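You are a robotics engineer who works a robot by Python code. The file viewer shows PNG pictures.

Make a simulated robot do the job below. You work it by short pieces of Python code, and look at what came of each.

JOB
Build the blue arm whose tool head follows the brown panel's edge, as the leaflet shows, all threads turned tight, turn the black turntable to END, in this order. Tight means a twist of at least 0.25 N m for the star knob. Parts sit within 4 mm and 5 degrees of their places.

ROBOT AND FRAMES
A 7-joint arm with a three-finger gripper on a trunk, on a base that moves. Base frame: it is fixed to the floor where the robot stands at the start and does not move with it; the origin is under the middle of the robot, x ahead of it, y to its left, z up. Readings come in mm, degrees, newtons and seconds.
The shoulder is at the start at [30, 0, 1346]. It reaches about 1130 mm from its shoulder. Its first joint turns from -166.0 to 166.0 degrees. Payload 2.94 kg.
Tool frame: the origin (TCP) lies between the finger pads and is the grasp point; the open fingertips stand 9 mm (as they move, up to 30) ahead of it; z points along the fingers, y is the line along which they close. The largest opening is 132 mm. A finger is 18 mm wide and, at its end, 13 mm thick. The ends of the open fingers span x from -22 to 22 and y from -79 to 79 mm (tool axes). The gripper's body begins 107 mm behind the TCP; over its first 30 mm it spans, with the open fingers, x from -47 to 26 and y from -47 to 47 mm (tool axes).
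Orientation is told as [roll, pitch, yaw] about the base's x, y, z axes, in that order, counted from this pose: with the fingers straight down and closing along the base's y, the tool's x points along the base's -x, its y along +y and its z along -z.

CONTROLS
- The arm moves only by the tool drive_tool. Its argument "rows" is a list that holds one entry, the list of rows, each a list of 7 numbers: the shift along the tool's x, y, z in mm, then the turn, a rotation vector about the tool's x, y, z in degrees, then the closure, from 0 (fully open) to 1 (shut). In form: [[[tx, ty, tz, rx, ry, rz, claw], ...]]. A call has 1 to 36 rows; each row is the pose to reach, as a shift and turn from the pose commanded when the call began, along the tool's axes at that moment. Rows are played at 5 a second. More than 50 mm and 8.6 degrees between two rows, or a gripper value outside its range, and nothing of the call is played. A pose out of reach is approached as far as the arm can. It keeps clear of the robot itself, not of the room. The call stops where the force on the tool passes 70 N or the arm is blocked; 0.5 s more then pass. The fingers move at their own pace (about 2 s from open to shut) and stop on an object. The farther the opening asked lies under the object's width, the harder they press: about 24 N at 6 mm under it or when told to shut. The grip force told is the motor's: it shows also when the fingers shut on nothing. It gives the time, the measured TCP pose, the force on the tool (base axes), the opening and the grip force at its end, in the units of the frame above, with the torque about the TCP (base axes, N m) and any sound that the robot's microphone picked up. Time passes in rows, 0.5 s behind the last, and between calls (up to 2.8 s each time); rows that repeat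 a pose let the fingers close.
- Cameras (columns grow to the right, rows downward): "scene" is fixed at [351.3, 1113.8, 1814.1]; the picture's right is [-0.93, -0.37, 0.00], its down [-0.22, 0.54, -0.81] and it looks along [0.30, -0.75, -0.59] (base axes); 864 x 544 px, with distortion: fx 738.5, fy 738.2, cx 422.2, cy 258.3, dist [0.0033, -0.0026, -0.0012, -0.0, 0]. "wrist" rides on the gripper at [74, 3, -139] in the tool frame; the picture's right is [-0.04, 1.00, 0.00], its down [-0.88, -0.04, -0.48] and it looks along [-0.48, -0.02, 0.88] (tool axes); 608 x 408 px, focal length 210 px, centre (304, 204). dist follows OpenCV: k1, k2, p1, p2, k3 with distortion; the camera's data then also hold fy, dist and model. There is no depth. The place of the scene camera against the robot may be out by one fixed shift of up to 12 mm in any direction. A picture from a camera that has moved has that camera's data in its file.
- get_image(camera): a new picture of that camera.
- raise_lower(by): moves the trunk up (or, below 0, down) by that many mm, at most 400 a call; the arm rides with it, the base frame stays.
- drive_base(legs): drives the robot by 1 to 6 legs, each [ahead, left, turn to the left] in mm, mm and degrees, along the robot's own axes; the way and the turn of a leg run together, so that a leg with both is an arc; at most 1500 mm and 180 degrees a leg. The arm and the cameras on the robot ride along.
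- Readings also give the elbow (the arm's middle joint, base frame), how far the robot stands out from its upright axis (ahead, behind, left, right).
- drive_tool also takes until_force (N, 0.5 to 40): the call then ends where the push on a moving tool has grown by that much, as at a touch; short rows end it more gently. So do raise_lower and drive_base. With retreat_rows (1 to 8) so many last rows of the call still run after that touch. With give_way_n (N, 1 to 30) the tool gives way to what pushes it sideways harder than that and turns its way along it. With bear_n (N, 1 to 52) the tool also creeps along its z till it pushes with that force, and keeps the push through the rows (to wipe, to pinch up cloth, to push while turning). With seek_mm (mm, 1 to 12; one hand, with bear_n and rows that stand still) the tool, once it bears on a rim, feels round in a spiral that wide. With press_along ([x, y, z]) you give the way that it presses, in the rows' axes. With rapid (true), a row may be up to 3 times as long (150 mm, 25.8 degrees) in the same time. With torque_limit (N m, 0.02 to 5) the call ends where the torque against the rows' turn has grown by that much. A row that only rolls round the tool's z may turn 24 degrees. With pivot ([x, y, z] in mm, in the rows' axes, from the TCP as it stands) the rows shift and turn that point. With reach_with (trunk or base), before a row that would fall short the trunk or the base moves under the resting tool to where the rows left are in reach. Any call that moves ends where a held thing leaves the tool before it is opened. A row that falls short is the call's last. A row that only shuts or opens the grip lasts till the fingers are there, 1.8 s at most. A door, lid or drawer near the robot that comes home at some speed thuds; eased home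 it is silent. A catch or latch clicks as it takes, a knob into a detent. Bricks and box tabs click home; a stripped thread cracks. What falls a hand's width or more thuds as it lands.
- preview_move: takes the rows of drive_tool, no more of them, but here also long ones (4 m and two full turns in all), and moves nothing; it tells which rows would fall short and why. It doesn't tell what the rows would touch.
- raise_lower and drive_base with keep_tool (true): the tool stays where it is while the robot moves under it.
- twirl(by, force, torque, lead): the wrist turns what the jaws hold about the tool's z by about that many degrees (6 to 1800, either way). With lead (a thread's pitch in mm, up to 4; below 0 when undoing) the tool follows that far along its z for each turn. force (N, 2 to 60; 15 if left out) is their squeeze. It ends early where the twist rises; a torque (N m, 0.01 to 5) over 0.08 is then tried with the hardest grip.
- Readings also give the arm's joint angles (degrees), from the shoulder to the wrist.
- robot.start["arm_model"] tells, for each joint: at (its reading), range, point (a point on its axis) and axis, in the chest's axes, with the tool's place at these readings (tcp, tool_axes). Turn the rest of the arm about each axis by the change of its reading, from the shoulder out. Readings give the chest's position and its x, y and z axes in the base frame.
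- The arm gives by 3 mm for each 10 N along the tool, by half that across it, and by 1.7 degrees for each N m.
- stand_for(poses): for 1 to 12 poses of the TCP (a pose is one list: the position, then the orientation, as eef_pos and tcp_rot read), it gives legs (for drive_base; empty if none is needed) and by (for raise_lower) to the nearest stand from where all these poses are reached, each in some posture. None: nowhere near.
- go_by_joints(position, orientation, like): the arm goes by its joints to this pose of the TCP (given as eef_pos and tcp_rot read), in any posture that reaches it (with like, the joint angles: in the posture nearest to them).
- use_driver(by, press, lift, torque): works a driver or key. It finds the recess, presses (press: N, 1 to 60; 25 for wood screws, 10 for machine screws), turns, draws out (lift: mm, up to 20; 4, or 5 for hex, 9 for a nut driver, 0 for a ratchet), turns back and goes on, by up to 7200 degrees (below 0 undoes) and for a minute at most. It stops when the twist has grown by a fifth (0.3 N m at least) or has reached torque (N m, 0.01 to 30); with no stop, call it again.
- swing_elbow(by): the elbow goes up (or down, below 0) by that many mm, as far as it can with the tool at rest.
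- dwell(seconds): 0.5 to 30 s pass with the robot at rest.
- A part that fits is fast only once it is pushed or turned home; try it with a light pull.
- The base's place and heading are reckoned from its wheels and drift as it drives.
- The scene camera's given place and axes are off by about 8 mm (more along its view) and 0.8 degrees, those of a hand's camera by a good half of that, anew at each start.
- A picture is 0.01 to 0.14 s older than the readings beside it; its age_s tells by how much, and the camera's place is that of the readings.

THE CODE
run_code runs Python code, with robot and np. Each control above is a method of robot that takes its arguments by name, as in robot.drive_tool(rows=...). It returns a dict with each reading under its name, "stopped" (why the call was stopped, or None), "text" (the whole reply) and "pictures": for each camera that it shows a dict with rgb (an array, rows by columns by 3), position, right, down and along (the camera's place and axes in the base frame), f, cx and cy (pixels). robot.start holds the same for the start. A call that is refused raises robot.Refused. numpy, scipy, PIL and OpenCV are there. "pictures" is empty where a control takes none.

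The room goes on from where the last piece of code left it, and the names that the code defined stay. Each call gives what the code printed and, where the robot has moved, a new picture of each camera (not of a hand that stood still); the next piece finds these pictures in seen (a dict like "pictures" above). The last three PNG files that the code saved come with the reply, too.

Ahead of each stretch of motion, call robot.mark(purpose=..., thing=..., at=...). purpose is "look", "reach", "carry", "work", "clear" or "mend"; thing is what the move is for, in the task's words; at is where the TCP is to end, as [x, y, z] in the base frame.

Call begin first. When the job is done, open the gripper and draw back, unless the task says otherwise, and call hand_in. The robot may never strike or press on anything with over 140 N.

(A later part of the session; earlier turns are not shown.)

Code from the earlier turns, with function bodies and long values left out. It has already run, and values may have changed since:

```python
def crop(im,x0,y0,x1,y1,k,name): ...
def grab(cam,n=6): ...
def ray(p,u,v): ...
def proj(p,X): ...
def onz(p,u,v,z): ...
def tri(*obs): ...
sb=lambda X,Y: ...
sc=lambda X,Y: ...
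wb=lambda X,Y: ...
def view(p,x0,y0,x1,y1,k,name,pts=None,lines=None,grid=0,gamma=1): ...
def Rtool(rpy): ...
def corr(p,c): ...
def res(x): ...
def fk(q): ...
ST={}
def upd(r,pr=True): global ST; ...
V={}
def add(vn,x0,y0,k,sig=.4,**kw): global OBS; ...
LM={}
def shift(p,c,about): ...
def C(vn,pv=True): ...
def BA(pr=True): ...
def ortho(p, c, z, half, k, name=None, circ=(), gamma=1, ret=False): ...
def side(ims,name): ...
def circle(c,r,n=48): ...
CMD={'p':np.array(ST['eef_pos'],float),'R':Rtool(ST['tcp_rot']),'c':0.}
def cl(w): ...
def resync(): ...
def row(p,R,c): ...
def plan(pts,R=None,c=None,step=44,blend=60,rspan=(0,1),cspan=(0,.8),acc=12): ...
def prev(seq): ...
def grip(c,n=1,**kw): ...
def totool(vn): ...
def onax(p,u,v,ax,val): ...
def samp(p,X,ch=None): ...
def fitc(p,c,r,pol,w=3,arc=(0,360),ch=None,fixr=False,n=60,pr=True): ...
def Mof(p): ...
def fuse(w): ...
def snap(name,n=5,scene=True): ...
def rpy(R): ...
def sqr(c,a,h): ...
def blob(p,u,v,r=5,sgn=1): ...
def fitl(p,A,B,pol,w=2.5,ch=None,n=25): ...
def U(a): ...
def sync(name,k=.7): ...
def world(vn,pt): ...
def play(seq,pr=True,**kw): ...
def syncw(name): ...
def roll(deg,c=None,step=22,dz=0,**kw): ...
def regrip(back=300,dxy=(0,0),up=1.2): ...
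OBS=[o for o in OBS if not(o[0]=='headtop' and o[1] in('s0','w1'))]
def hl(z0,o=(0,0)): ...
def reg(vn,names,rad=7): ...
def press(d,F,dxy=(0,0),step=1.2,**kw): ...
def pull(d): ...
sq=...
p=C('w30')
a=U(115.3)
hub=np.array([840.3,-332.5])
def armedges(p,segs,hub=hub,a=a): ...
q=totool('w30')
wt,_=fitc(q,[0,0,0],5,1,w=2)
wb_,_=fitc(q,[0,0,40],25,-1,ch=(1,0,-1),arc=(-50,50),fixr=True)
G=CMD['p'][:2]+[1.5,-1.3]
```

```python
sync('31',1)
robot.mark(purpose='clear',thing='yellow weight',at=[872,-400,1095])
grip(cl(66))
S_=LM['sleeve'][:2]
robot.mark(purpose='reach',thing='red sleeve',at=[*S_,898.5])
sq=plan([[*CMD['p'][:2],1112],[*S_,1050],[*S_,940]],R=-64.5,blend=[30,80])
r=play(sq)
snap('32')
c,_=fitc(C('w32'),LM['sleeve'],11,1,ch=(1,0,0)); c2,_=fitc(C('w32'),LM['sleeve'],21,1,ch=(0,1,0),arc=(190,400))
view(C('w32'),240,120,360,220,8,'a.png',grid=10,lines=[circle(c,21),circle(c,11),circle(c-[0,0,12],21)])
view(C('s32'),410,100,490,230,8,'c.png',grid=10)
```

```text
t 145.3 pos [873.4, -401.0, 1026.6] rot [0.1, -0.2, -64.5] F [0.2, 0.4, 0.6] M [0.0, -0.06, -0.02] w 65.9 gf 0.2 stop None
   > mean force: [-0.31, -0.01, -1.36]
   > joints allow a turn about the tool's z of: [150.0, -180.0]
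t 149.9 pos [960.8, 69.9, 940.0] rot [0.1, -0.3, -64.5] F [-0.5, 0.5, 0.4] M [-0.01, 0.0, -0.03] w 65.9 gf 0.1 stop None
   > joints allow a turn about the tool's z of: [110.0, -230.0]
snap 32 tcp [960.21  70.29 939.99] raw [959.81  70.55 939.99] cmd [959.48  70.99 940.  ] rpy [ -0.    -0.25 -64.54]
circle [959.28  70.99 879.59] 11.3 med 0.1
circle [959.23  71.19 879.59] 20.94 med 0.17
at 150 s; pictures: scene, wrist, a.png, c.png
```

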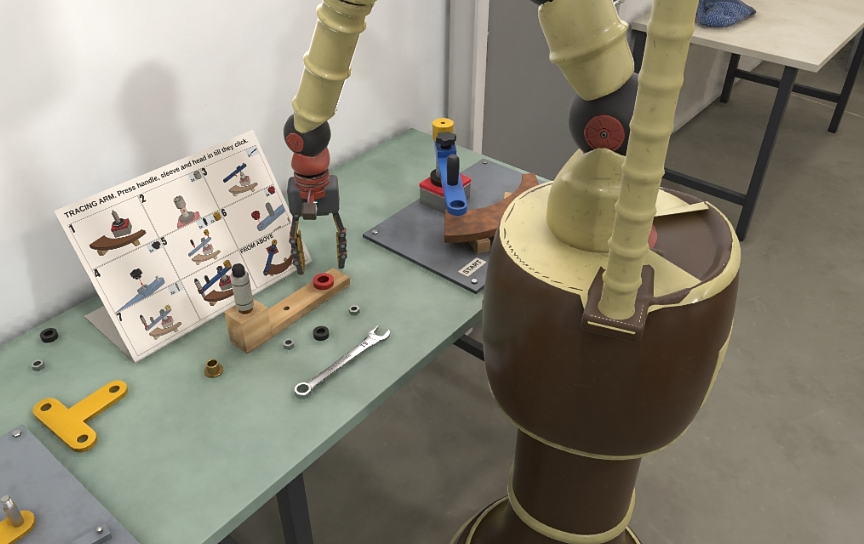

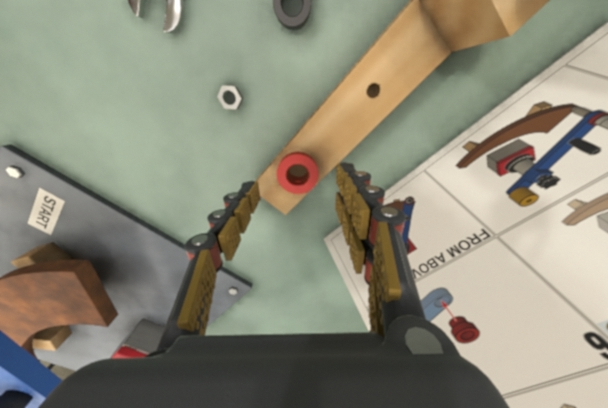

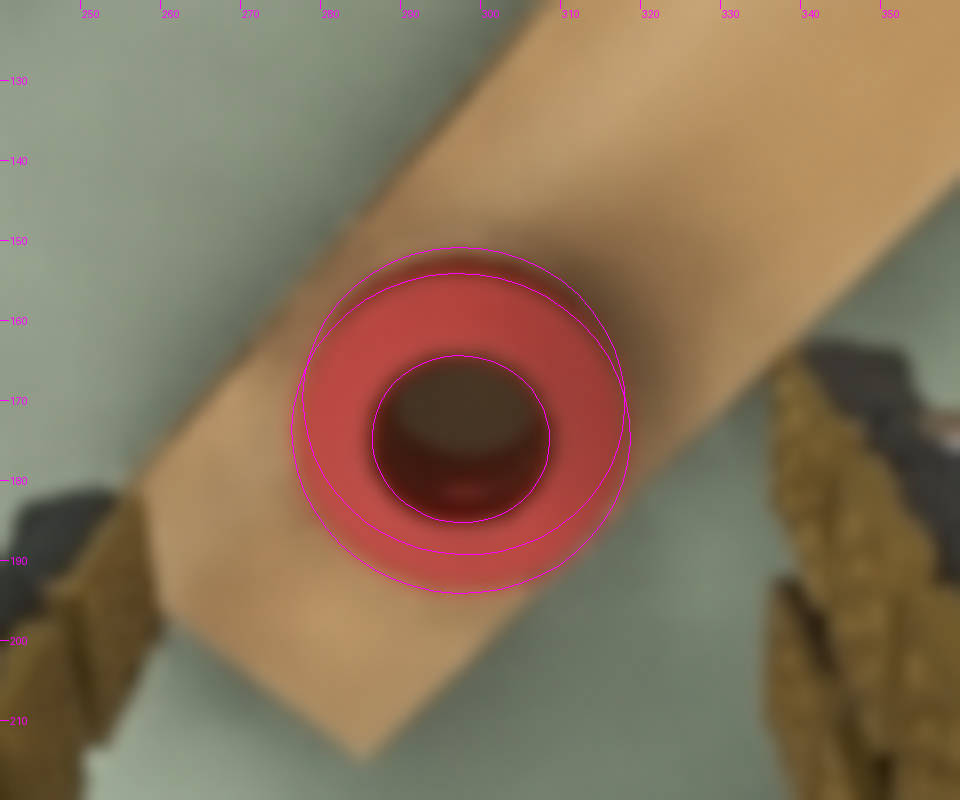

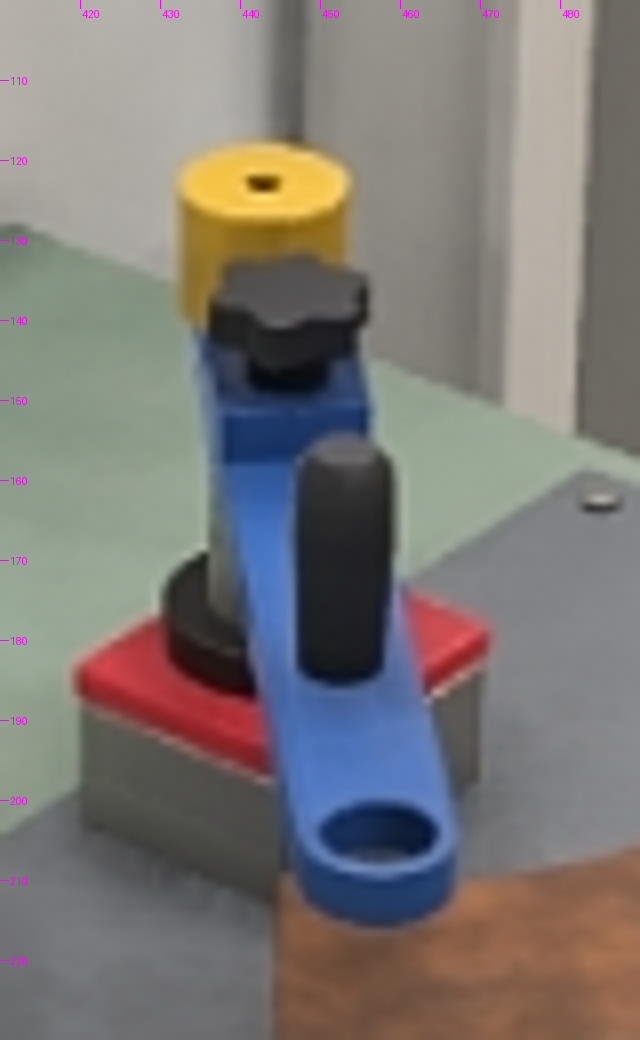

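```python
sync('32')
sq=plan([[959.3,71.0,898.5]],R=-64.5,c=cl(54),cspan=(.2,1),acc=7)
play(sq+[(sq[-1][0],sq[-1][1],cl(28))]*4)
snap('33')
zs=V['w33']['tcp'][2]-879.6
fitc(totool('w33'),[0,0,zs],11.3,1,ch=(1,0,0))
if 38<ST['grip_width']<44 and abs(ST['ft_force'][2])<10:
    sync('33'); G=np.array([746.5,-134.1])
    robot.mark(purpose='carry',thing='red sleeve',at=[*G,1016])
    sq=plan([[*CMD['p'][:2],1075],[*G,1075],[*G,1046]],R=-64.5,blend=[120,25])
    play(sq+[sq[-1]])
    snap('34')
    fitc(totool('w34'),[0,0,zs],11.3,1,ch=(1,0,0))
    view(C('w34'),130,60,480,340,4,'b.png',grid=20,pts=[LM[k] for k in('bBL','bBR','bST','bEND','pin2','p1','p2','p3','p4','r1','r2','r3','r4')],lines=[circle([*G,985.5],21)])
    view(C('s34'),425,140,490,230,10,'c.png',grid=10)
```

```text
t 152.8 pos [959.8, 70.0, 899.9] rot [0.0, 0.4, -64.6] F [-0.9, -0.1, 2.7] M [-0.05, 0.02, -0.03] w 41.0 gf 23.8 stop None
   > mean force: [-0.16, -0.17, 3.22]
   > joints allow a turn about the tool's z of: [110.0, -230.0]
snap 33 tcp [959.78  70.59 900.52] raw [959.77  70.98 900.93] cmd [959.3  71.  898.5] rpy [ -0.05   0.38 -64.64]
circle [ 0.12  0.52 20.92] 11.42 med 0.14
t 156.9 pos [747.3, -135.4, 1043.4] rot [0.0, 0.1, -64.5] F [-0.6, 1.2, 0.1] M [0.0, 0.0, 0.01] w 41.0 gf 23.9 stop None
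   > joints allow a turn about the tool's z of: [140.0, -190.0]
snap 34 tcp [ 746.75 -134.98 1044.29] raw [ 746.38 -134.7  1044.88] cmd [ 746.5 -134.1 1046. ] rpy [ -0.04   0.15 -64.56]
circle [-0.11  0.26 20.92] 11.37 med 0.1
at 157 s; pictures: scene, wrist, b.png, c.png
```

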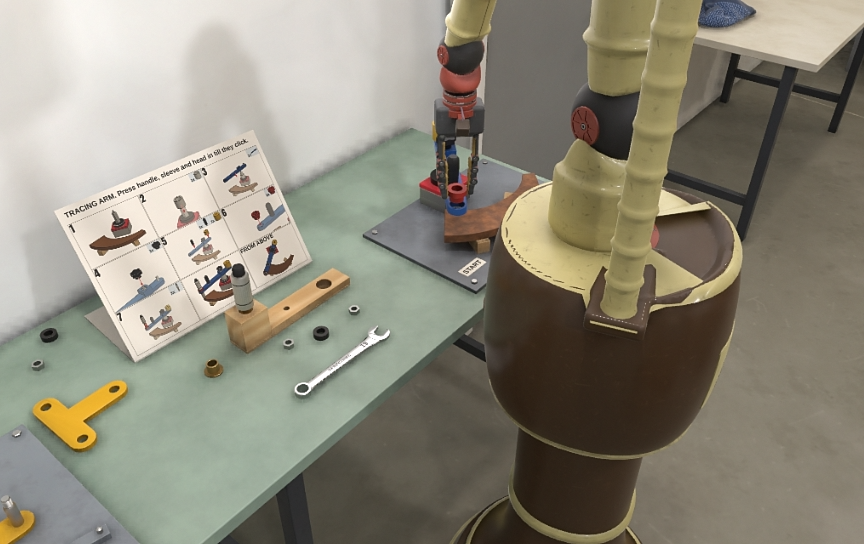

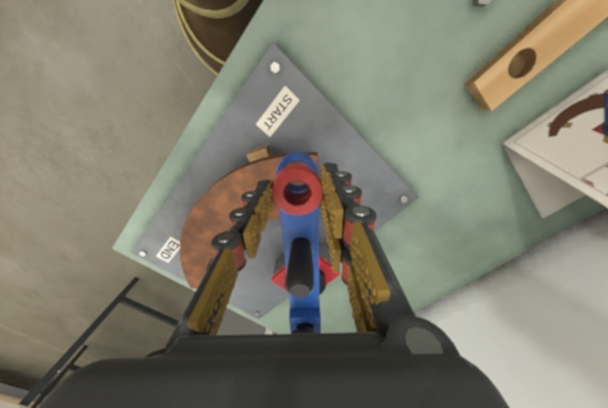

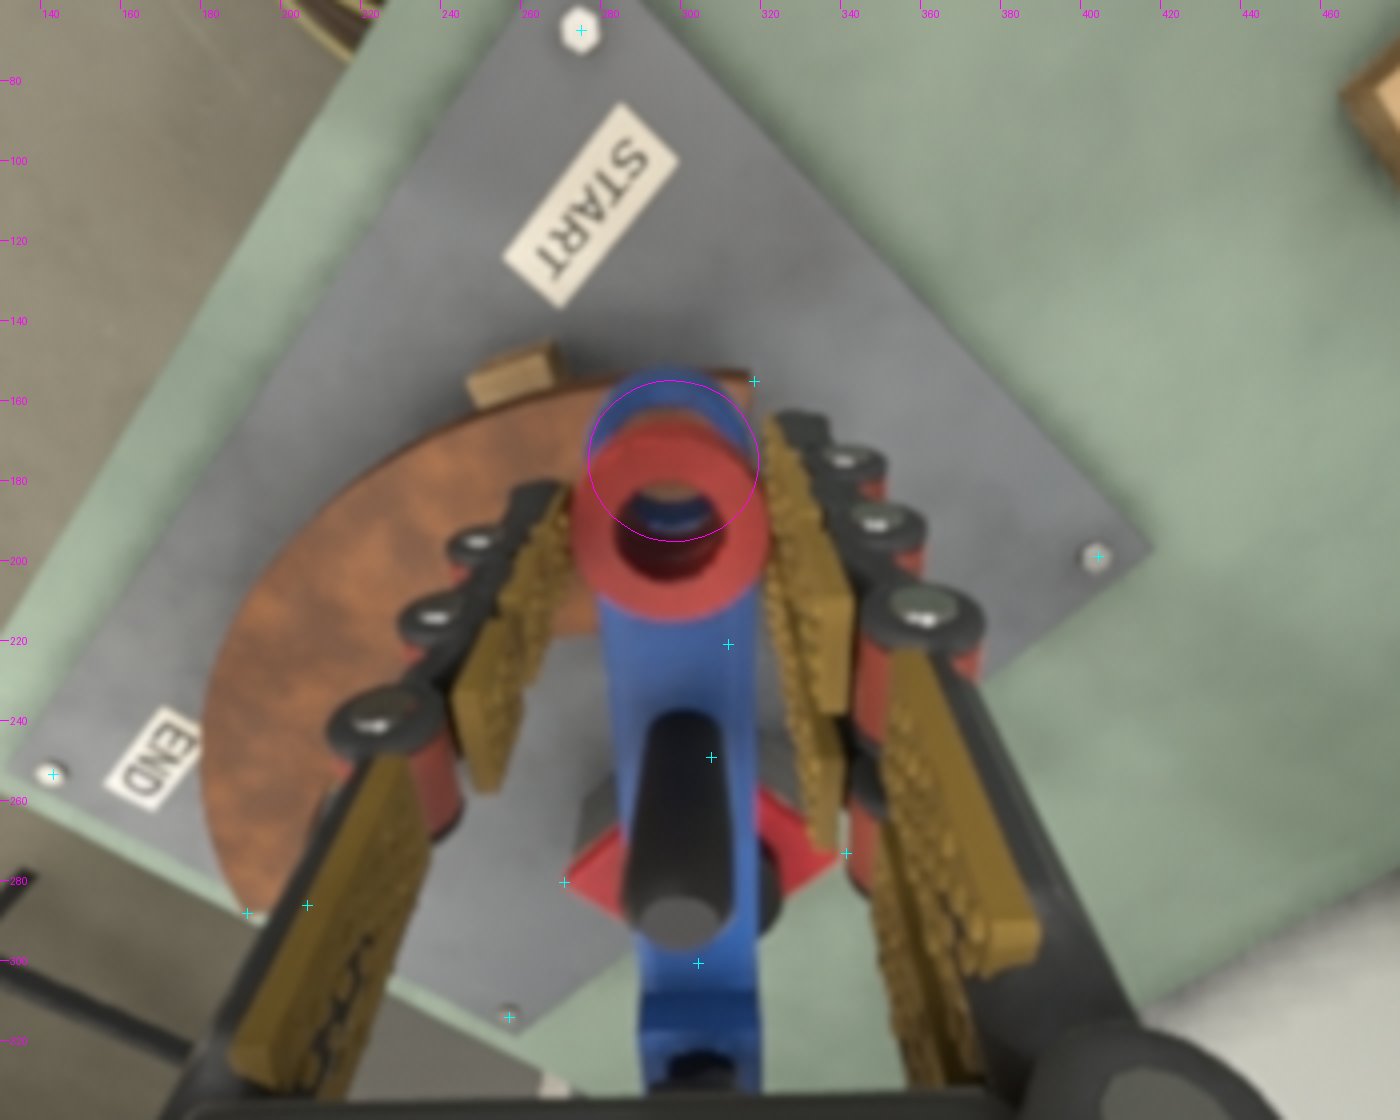

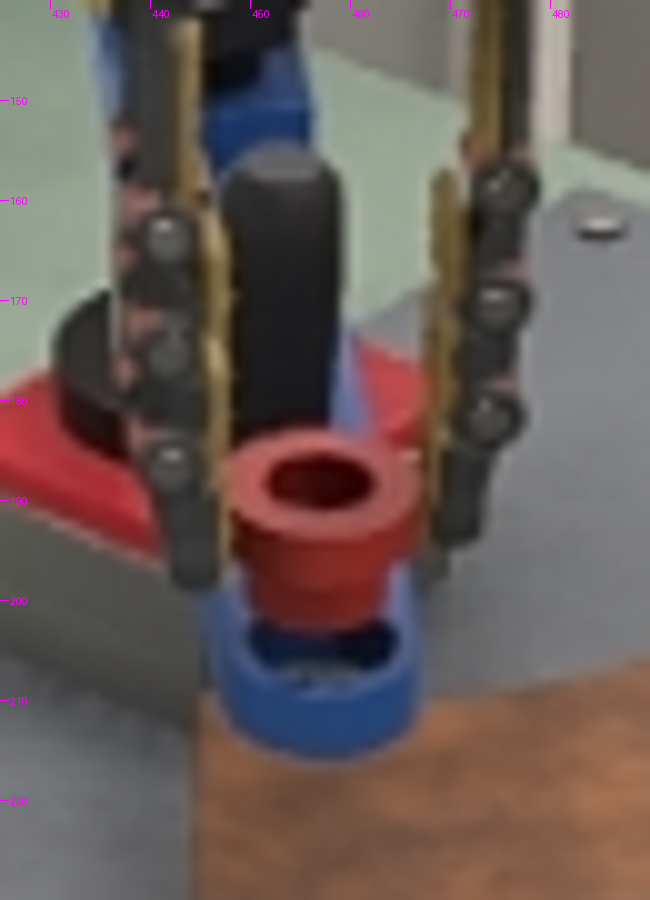

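```python
reg('w34',['bST','bBL','bEND'],8)
E,_=fitc(C('w34'),[746.5,-134.1,985.5],15.4,1,ch=(-1,0,1),w=2,arc=(75,155),fixr=True)
Eb,_=fitc(C('w34'),[746.5,-134.1,969.5],21,-1,ch=(-1,0,1),w=2,arc=(45,185),fixr=True)
armedges(C('w34'),[(150,170),(120,150)])
print('sleeve',world('w34',[-.1,.3,48]))
syncw('34')
d=np.array([746.5,-134.1])-world('w34',[-.1,.3,48])[:2]; print(d)
```

```text
reg w34 [ 0.17 -0.04 -0.7   0.17 -0.13  0.05] [-0.48  0.6   0.15 -0.12  2.2  -9.23]
circle [ 745.83 -134.71  985.5 ] 15.4 med 0.07
circle [ 745.86 -135.49  969.5 ] 21.0 med 0.14
160.0 mid [ 771.24 -188.17  984.7 ] w 41.9 lat 0.75
135.0 mid [ 782.09 -210.69  984.7 ] w 42.5 lat 0.57
sleeve [ 747.26 -134.74  995.58]
[-0.76  0.64]
at 157 s; pictures: none, as the robot has not moved
```

```python
OBS=[o for o in OBS if not(o[1]=='w34' and o[0]=='bEND')]; reg('w34',[]); syncw('34')
G=CMD['p'][:2]+[-1.0,-.2]
play([(np.array([*G,z]),CMD['R'],CMD['c']) for z in [1042,1039,1036,1034,1032,1030,1027,1024,1021,1019,1017]],until_force=5)
snap('35')
fitc(totool('w35'),[0,0,zs],11.3,1,ch=(1,0,0))
view(C('s35'),425,140,490,230,10,'c.png',grid=10)
```

```text
reg w34 [ 0.27  0.15 -0.05  0.02 -0.03  0.03] [ 0.22  0.31  0.52 -0.63]
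t 159.8 pos [747.8, -134.4, 1018.7] rot [0.0, 0.2, -64.5] F [-0.5, 1.8, -0.5] M [0.05, 0.01, -0.03] w 41.0 gf 23.9 stop stopped in row 11: the force on the tool changed by as much as was asked; the commanded pose now lies on the row's line, as far along as the tool got
   > joints allow a turn about the tool's z of: [140.0, -190.0]
   > stopped in row 11: the force on the tool changed by as much as was asked; the commanded pose now lies on the row's line, as far along as the tool got
snap 35 tcp [ 746.05 -134.67 1019.41] raw [ 744.89 -134.85 1019.88] cmd [ 747.8 -134.4 1018.7] rpy [ -0.01   0.18 -64.56]
circle [ 0.02  0.23 20.92] 11.53 med 0.18
at 160 s; pictures: scene, wrist, c.png
```

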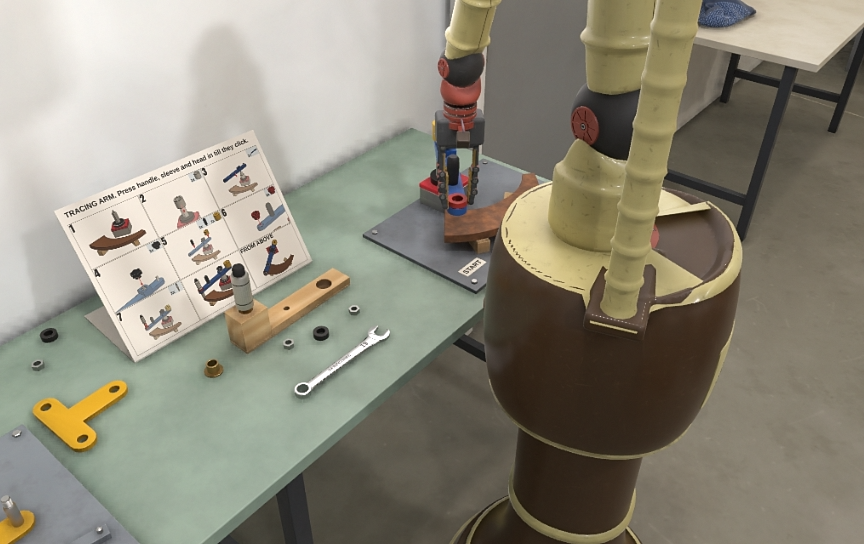

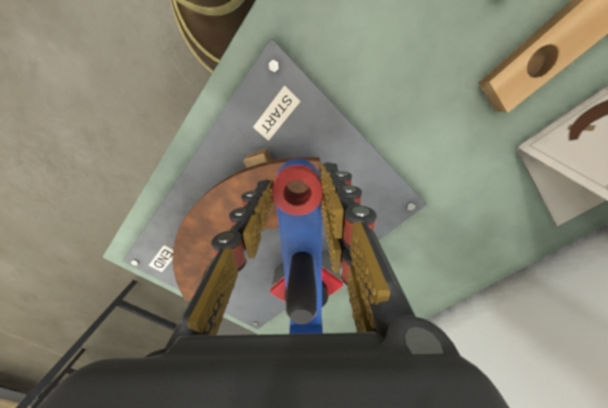

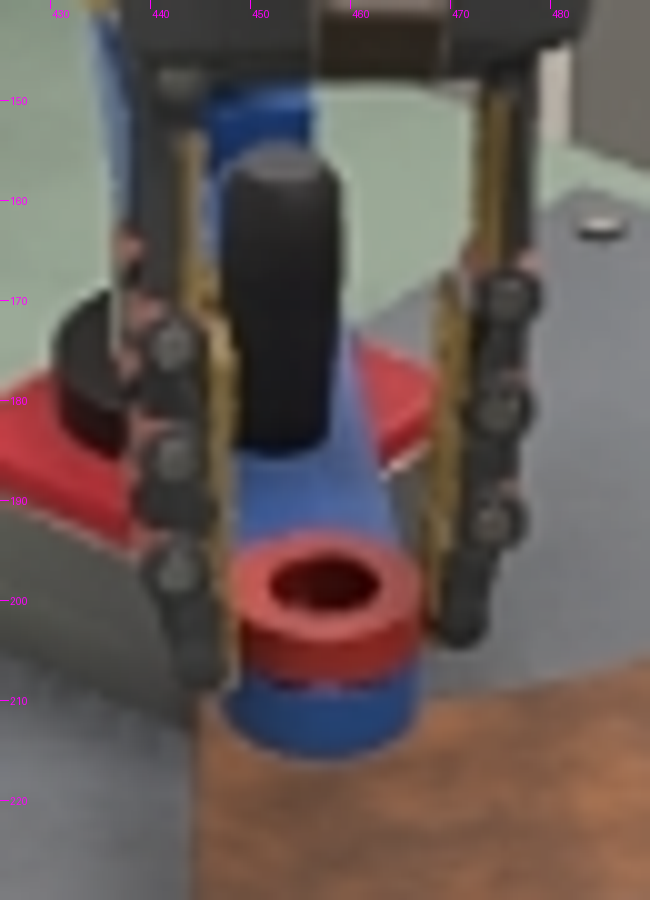

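```python
robot.mark(purpose='work',thing='red sleeve',at=[746,-134.5,1016])
r=press(10,28,(-.1,.3))
snap('36')
fitc(totool('w36'),[0,0,zs],11.3,1,ch=(1,0,0))
view(C('s36'),425,140,490,230,10,'c.png',grid=10)
if 'snap' in r['text'] or 'click' in r['text']:
    pull((r['ft_force'][2]+4)/2.35)
    snap('37')
    view(C('s37'),425,140,490,230,10,'b.png',grid=10)
```

```text
t 161.9 pos [746.5, -133.3, 1014.9] rot [0.1, -0.2, -64.3] F [-3.5, 3.2, 18.4] M [-0.05, -0.05, 0.05] w 41.0 gf 24.0 stop None
   > joints allow a turn about the tool's z of: [140.0, -190.0]
   > heard: snap
snap 36 tcp [ 745.8  -133.83 1014.69] raw [ 745.34 -134.18 1014.55] cmd [ 747.7 -134.1 1008.7] rpy [  0.08  -0.15 -64.45]
circle [-0.23  0.1  20.92] 11.65 med 0.19
t 163.0 pos [745.9, -135.8, 1016.9] rot [0.1, 0.0, -64.5] F [0.7, 1.1, -2.5] M [0.05, -0.03, 0.05] w 41.0 gf 24.0 stop None
   > mean force: [-0.3, 0.79, -1.76]
   > joints allow a turn about the tool's z of: [140.0, -190.0]
snap 37 tcp [ 746.05 -134.41 1017.7 ] raw [ 746.16 -133.49 1018.24] cmd [ 747.7  -134.1  1018.23] rpy [  0.1    0.07 -64.49]
at 163 s; pictures: scene, wrist, c.png, b.png
```

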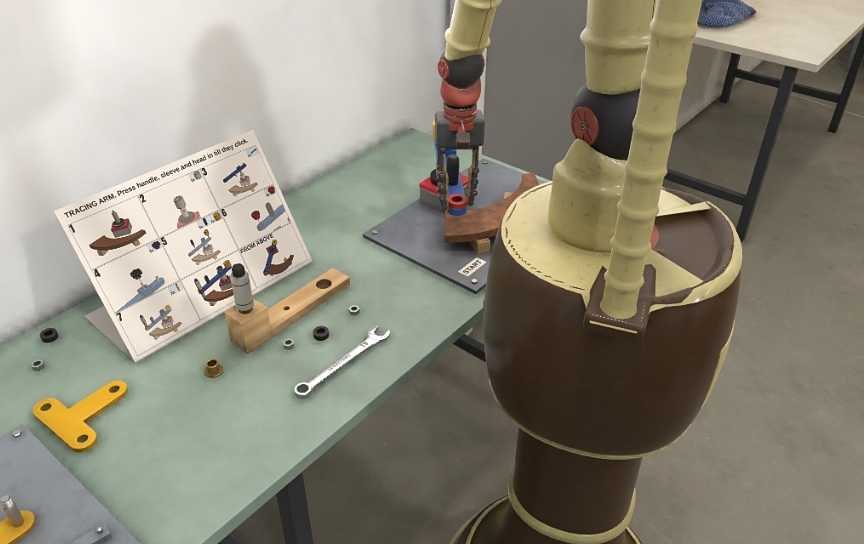

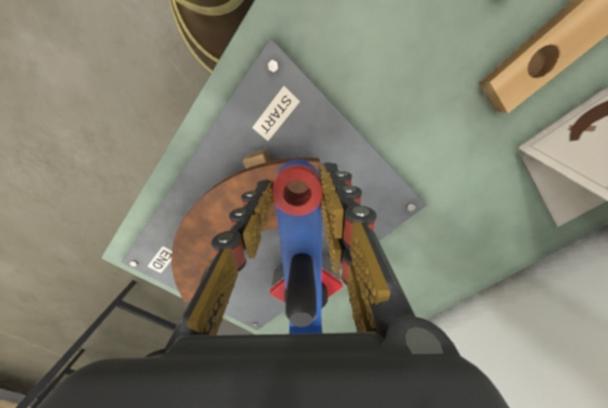

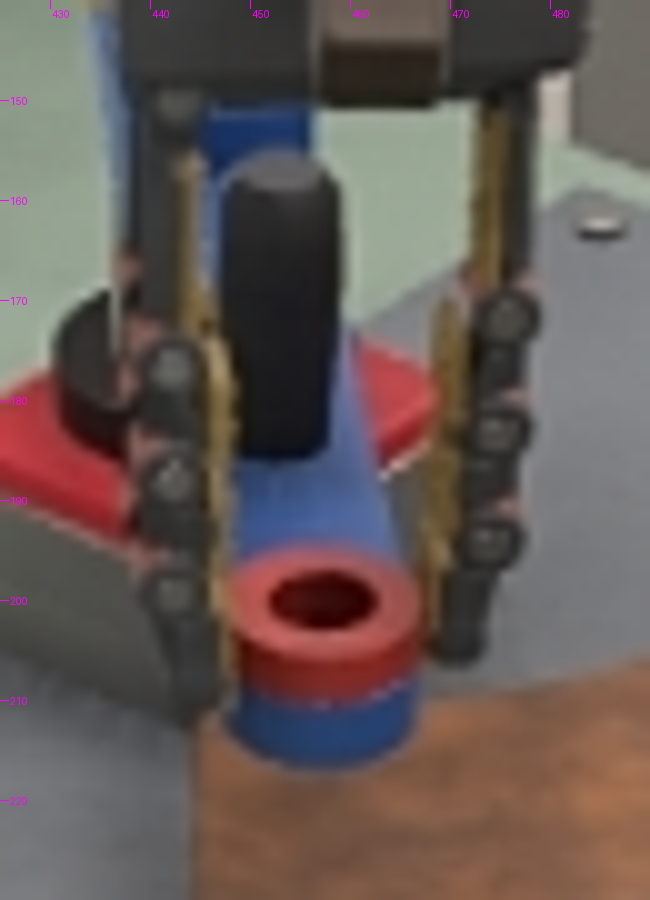

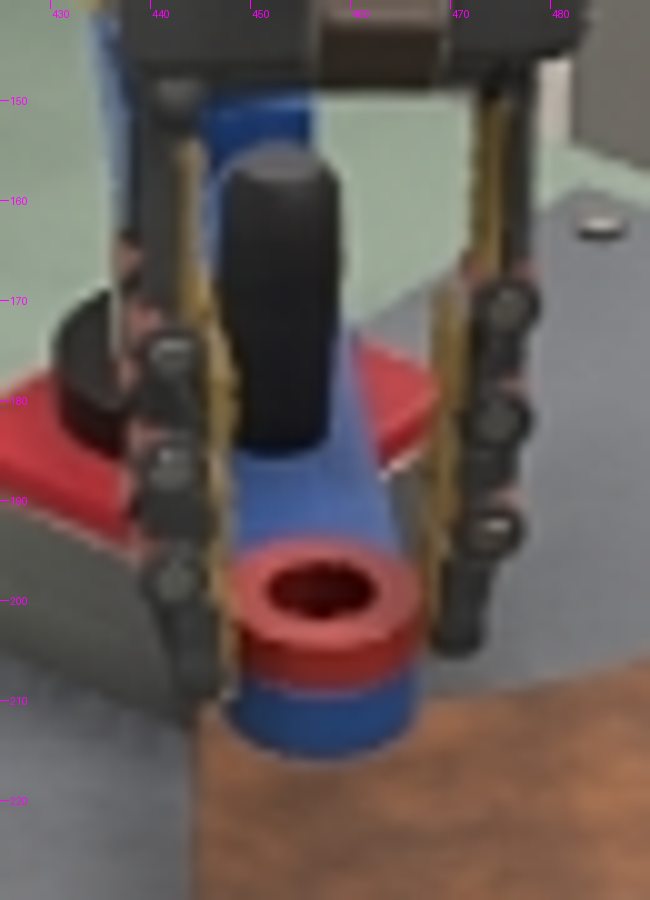

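```python
sync('37',1)
robot.mark(purpose='clear',thing='red sleeve',at=[746,-134.5,1070])
grip(cl(58))
snap('38')
Hd=LM['headtop'][:2]
robot.mark(purpose='reach',thing='tool head',at=[*Hd,972])
sq=plan([[*CMD['p'][:2],1110],[*Hd,1110],[*Hd,1062]],R=-64.5,blend=[55,40])
r=play(sq)
snap('39')
c,_=fitc(C('w39'),LM['headtop'],9,-1,w=1.5,arc=(20,210))
view(C('w39'),240,110,360,220,8,'a.png',grid=10,lines=[circle(c,9),circle(c-[0,0,21],16),circle(c-[0,0,90],16)])
view(C('s39'),410,100,490,230,8,'c.png',grid=10)
reg('w38',['bST','bBL'],9)
Es,_=fitc(C('w38'),[746,-134.5,997],11.4,1,ch=(1,0,0),w=2); Es2,_=fitc(C('s39'),[746,-134.5,997],11.4,1,ch=(1,0,0),w=3)
view(C('w38'),250,140,350,240,8,'b.png',grid=10,lines=[circle(Es,11.4),circle(Es,21)])
```

```text
t 164.0 pos [746.7, -135.3, 1018.2] rot [0.1, 0.1, -64.5] F [0.2, -0.6, 0.5] M [-0.03, 0.01, 0.02] w 58.0 gf 0.0 stop None
   > mean force: [-0.14, 0.34, -0.74]
   > joints allow a turn about the tool's z of: [140.0, -190.0]
snap 38 tcp [ 745.68 -134.66 1017.71] raw [ 745.   -134.23 1017.38] cmd [ 746.05 -134.41 1017.7 ] rpy [  0.11   0.18 -64.51]
t 168.4 pos [1021.3, 249.2, 1062.8] rot [-0.1, -0.2, -64.5] F [-0.2, -0.5, 0.1] M [-0.01, -0.05, 0.0] w 58.0 gf 0.1 stop None
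   > joints allow a turn about the tool's z of: [90.0, -250.0]
snap 39 tcp [1020.44  250.39 1062.37] raw [1019.86  251.18 1062.08] cmd [1021.6  250.7 1062. ] rpy [ -0.1   -0.25 -64.52]
circle [1022.27  250.59 1020.53] 8.34 med 0.12
reg w38 [-0.07 -0.23 -0.08 -0.02  0.02  0.04] [-0.29  0.54  0.01 -0.41]
circle [ 745.83 -134.06  997.  ] 11.51 med 0.13
circle [ 746.66 -135.06  997.  ] 11.16 med 0.19
at 168 s; pictures: scene, wrist, a.png, c.png, b.png
```

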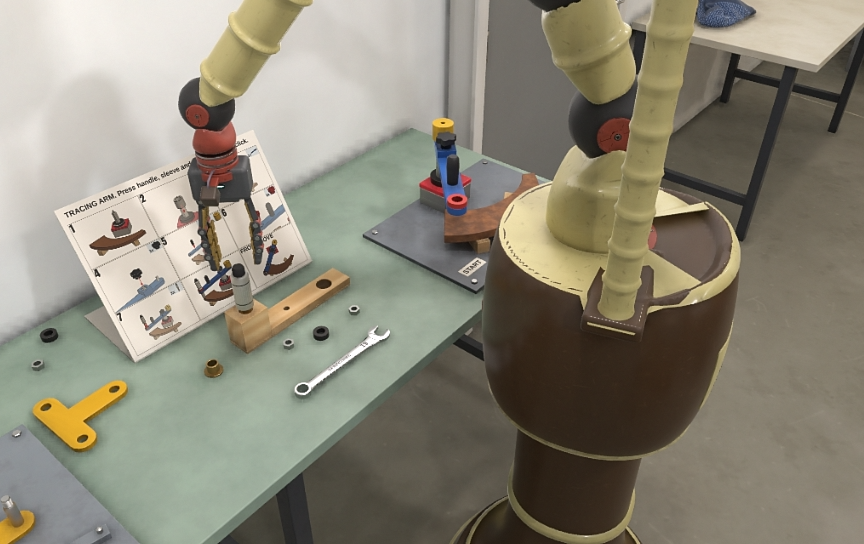

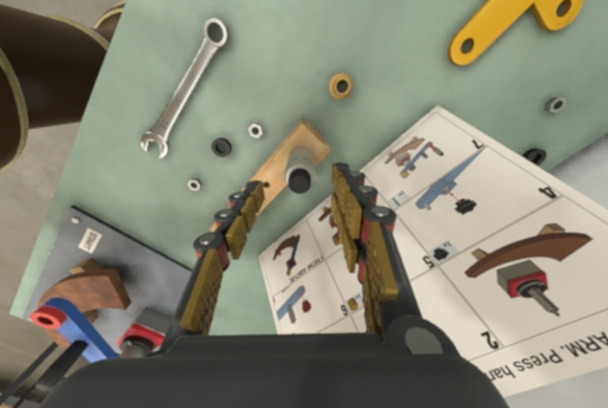

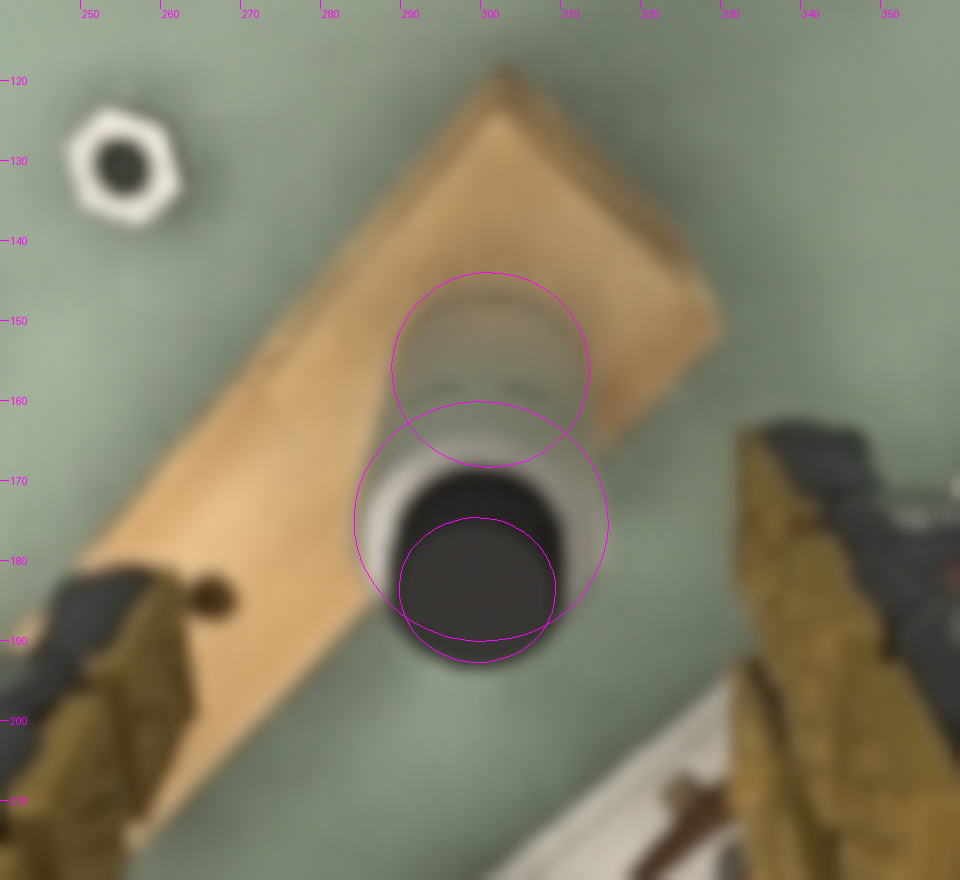

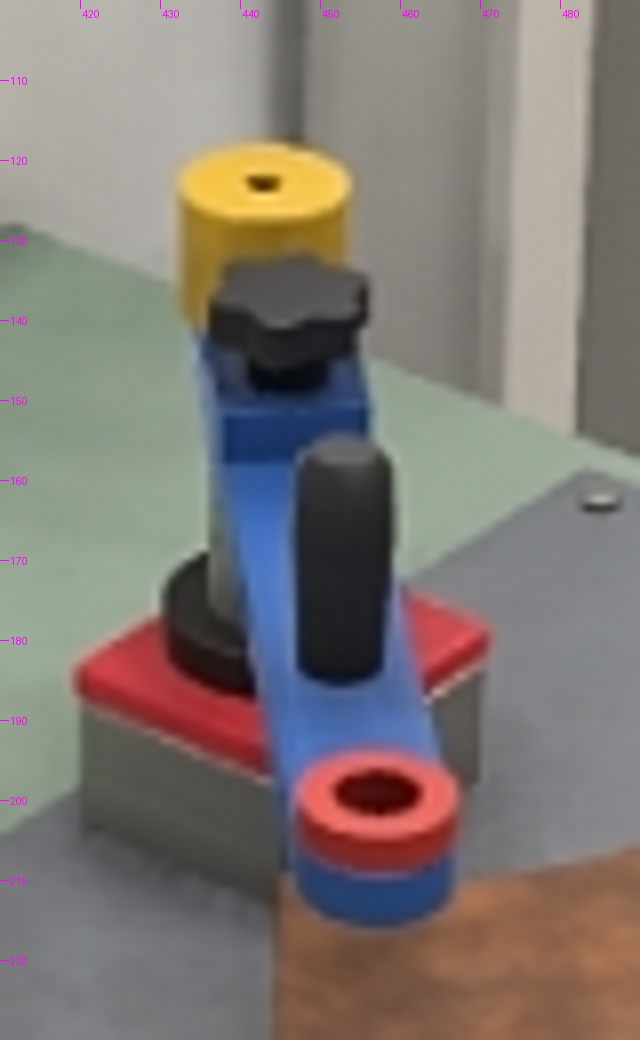

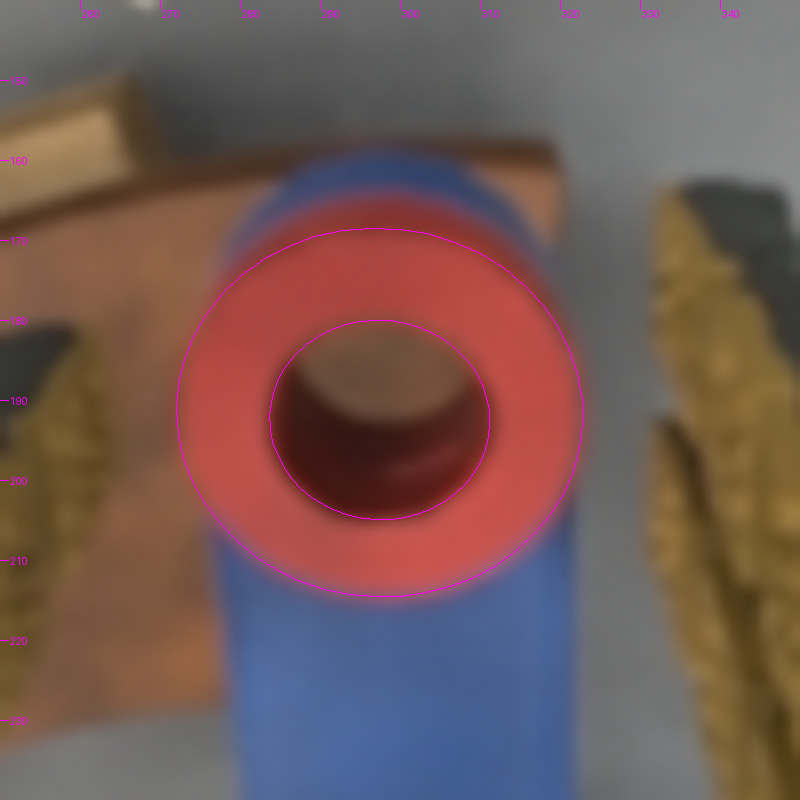

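```python
sync('39')
sq=plan([[1022.1,250.5,1050],[1022.1,250.5,972]],R=-64.5,c=cl(44),cspan=(.4,1),acc=8,blend=5)
play(sq+[(sq[-1][0],sq[-1][1],cl(18))]*4)
snap('40')
zh=V['w40']['tcp'][2]-1020.6
fitc(totool('w40'),[0,0,zh],9,-1,w=1.5,arc=(-100,100))
if 28<ST['grip_width']<35 and np.linalg.norm(ST['ft_force'])<6:
    sync('40'); G=np.array([745.9,-134.2])
    robot.mark(purpose='carry',thing='tool head',at=[*G,1048])
    sq=plan([[*CMD['p'][:2],1165],[*G,1165],[*G,1136]],R=-64.5,blend=[95,25],acc=9)
    play(sq+[sq[-1]])
    snap('41')
    fitc(totool('w41'),[0,0,zh],9,-1,w=1.5,arc=(-100,100))
    view(C('w41'),230,120,370,280,7,'b.png',grid=20,lines=[circle([*G,997],21)])
    view(C('s41'),425,110,490,230,9,'c.png',grid=10,lines=[[world('w41',[0,0,-50]),world('w41',[0,0,140])]])
```

```text
t 171.4 pos [1022.3, 251.0, 972.1] rot [-0.2, -0.1, -64.4] F [-0.4, 0.3, -0.9] M [0.05, -0.05, 0.06] w 31.4 gf 23.8 stop None
   > mean force: [0.22, 0.43, -0.03]
   > joints allow a turn about the tool's z of: [90.0, -250.0]
snap 40 tcp [1021.51  251.53  972.55] raw [1020.98  251.88  972.85] cmd [1022.1  250.5  972. ] rpy [ -0.2   -0.1  -64.47]
circle [ -2.37   0.93 -48.05] 9.0 med 0.1
t 176.5 pos [747.1, -136.0, 1133.4] rot [0.2, 0.3, -64.3] F [-0.6, -0.7, -3.1] M [0.01, -0.01, 0.0] w 31.4 gf 24.5 stop None
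   > joints allow a turn about the tool's z of: [140.0, -190.0]
snap 41 tcp [ 746.8  -135.71 1133.44] raw [ 746.6  -135.52 1133.47] cmd [ 745.9 -134.2 1136. ] rpy [  0.19   0.22 -64.44]
circle [ -2.73   0.93 -48.05] 9.19 med 0.1
at 177 s; pictures: scene, wrist, b.png, c.png
```

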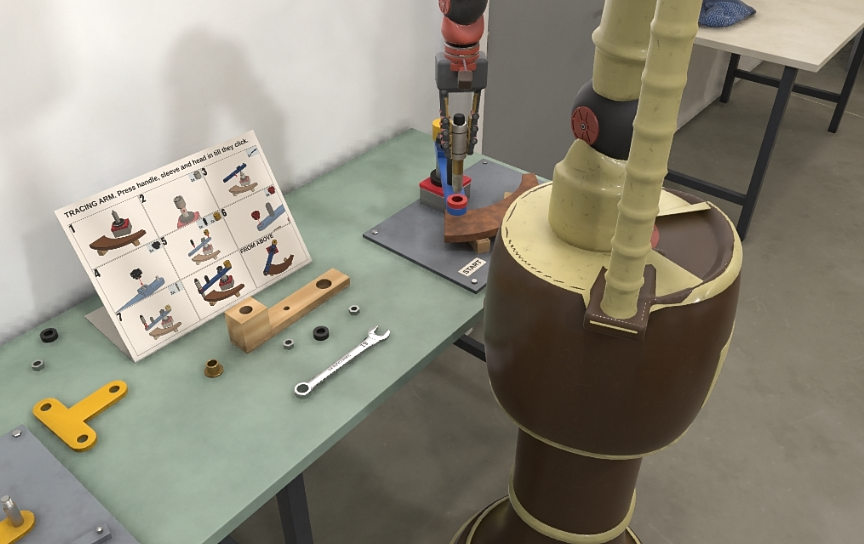

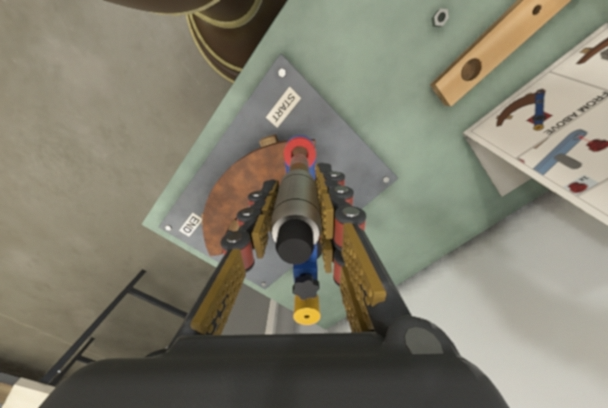

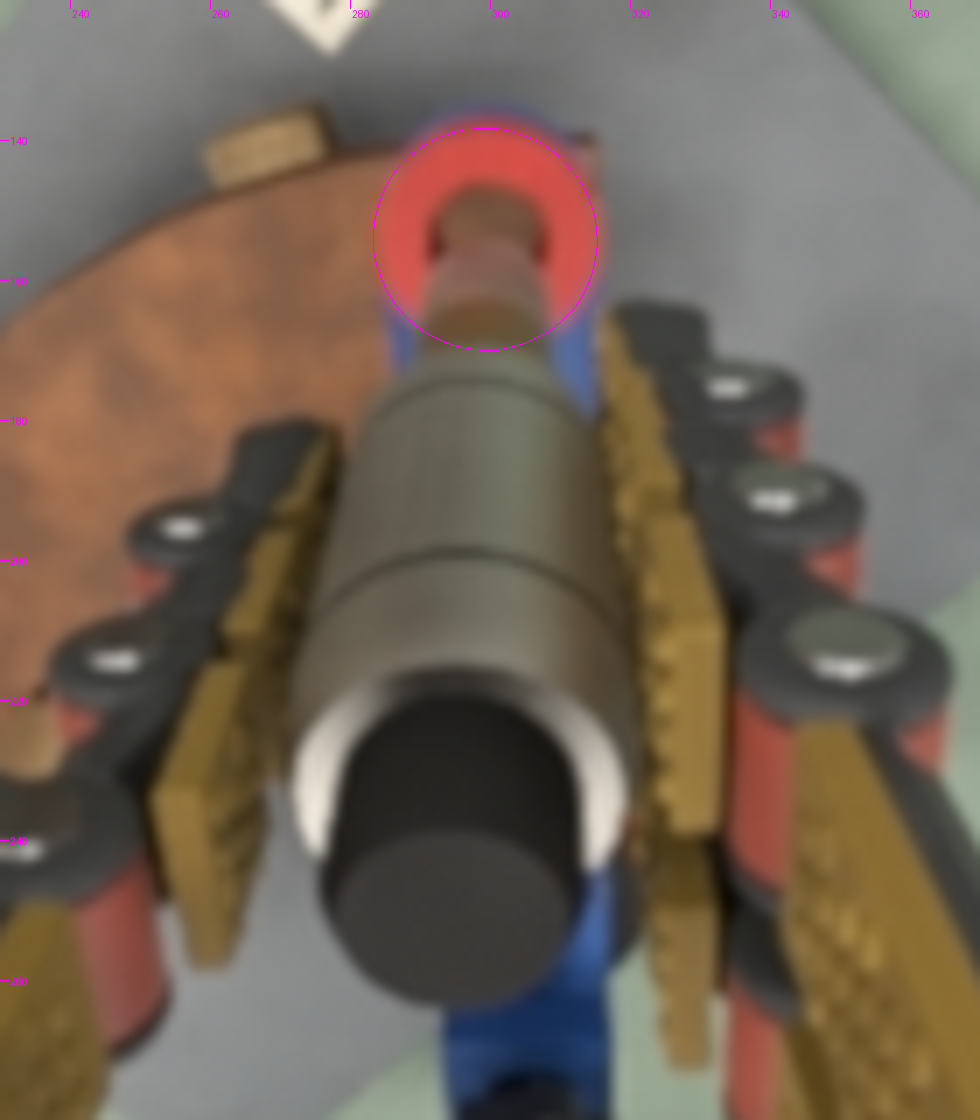

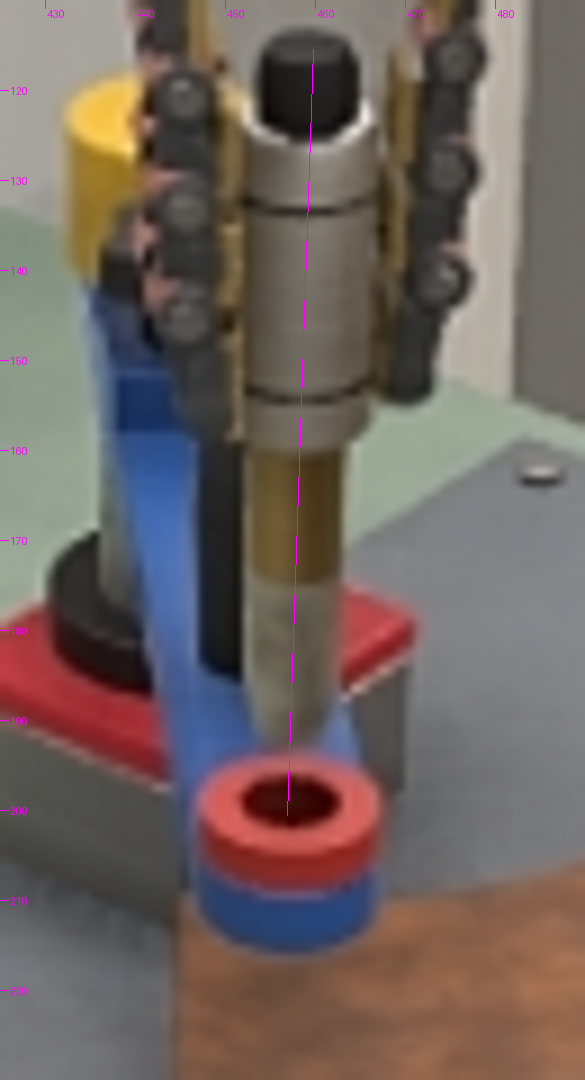

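```python
reg('w41',['bST','bBL'],7)
Es,_=fitc(C('w41'),[746,-134.2,997],11.4,1,ch=(1,-1,0),w=2.5,arc=(20,210),fixr=True)
Eo,_=fitc(C('w41'),[746,-134.2,997],21,-1,ch=(1,-1,0),w=2.5,arc=(0,230))
q=totool('w41'); Rw=V['w41']['R']; o0=world('w41',[0,0,0]); print('sleeve in tool',Rw.T@(Es-o0),Rw.T@(Eo-o0))
sq_=totool('s41')
for nm,a,b in [('top',(453,921),(310,45)),('ring1 front',(462,551),(305,212)),('ring2 front',(480,378),(300,399)),('brass front',(485,300),(293,585)),('nose front',(487,238),(288,725))]:
    print(nm,tri((q,230+a[0]/7,120+a[1]/7),(sq_,425+b[0]/9,110+b[1]/9)))
def hd(x0,tx,y0=.7):
    f=lambda z,r: circle([x0+tx*z,y0,z],r)
    return [f(-48.5,9),f(-28,16),f(-15,16),f(33,16),f(84,11),f(112,10.5)]
view(q,255,130,335,275,8,'a.png',lines=hd(-1,0),gamma=.7)
view(sq_,440,110,475,210,10,'b.png',lines=hd(-1,0),gamma=.7)
```

```text
reg w41 [-0.15 -0.02 -0.06 -0.    0.04  0.01] [-0.12  0.06 -0.32 -0.29]
circle [ 746.47 -134.3   997.  ] 11.4 med 0.16
circle [ 745.85 -132.98  997.  ] 21.15 med 0.18
sleeve in tool [  0.83  -0.   136.38] [  2.29  -0.   136.39]
top (array([  0.29,   1.  , -51.14]), [0.3, 0.3])
ring1 front (array([ 15.57,   2.18, -19.81]), [0.5, 0.5])
ring2 front (array([15.47,  2.26, 24.84]), [0.2, 0.2])
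brass front (array([ 9.42,  1.51, 74.37]), [0.3, 0.3])
nose front (array([  8.95,   1.26, 110.68]), [0.6, 0.6])
at 177 s; pictures: a.png, b.png
```

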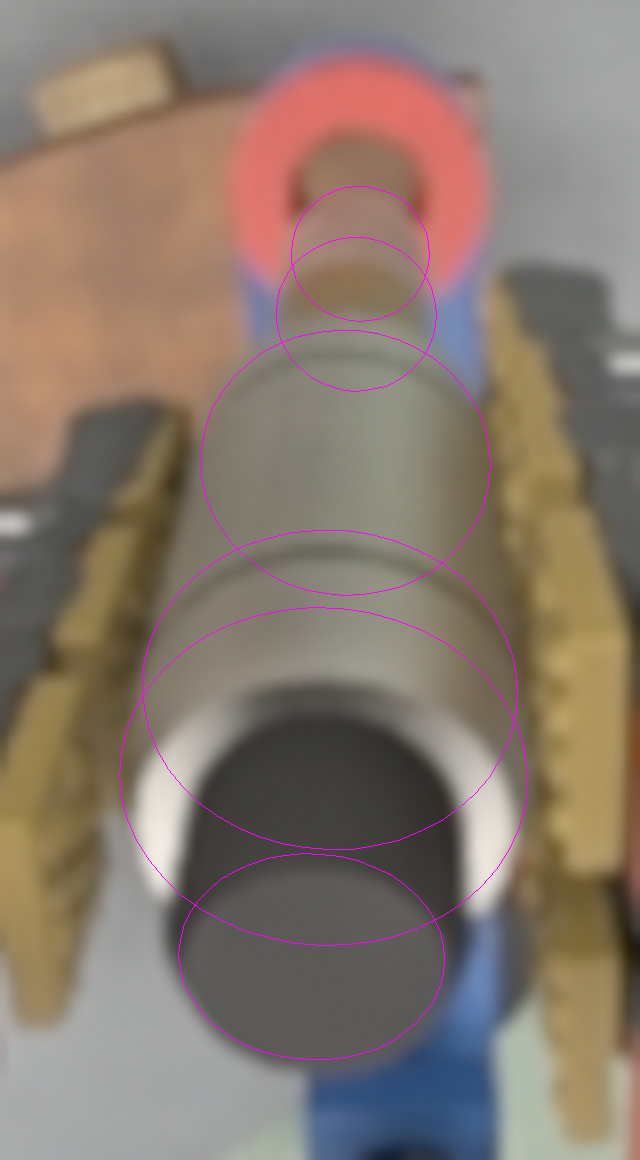

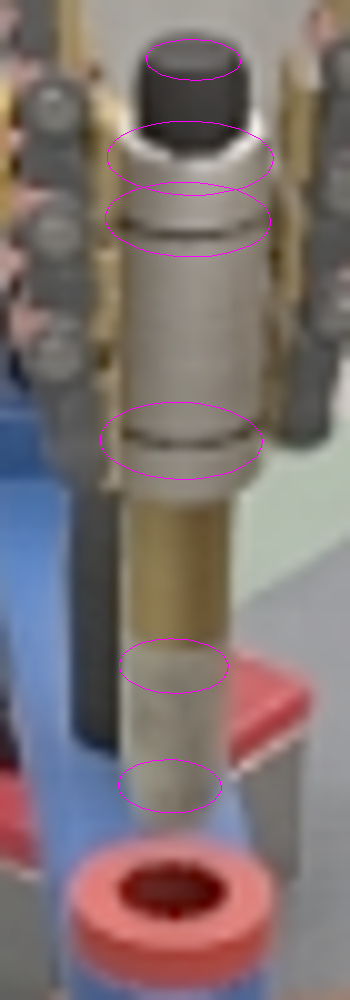

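```python
syncw('41')
G=CMD['p'][:2]+[-1.3,1.6]
play(plan([[*G,1129],[*G,1036]],step=5,blend=2,acc=3),until_force=5)
snap('42')
fitc(totool('w42'),[-2.7,.9,zh],9,-1,w=1.5,arc=(-100,100))
view(C('s42'),425,130,490,250,9,'c.png',grid=10)
```

```text
t 181.1 pos [746.5, -134.1, 1037.6] rot [0.3, 0.3, -64.3] F [-0.3, 0.4, 1.3] M [0.0, -0.02, 0.02] w 31.4 gf 23.7 stop None
   > joints allow a turn about the tool's z of: [140.0, -190.0]
snap 42 tcp [ 746.01 -133.91 1037.59] raw [ 745.68 -133.79 1037.58] cmd [ 745.36 -134.13 1036.  ] rpy [  0.28   0.17 -64.4 ]
circle [ -2.67   0.97 -48.05] 9.12 med 0.09
at 181 s; pictures: scene, wrist, c.png
```

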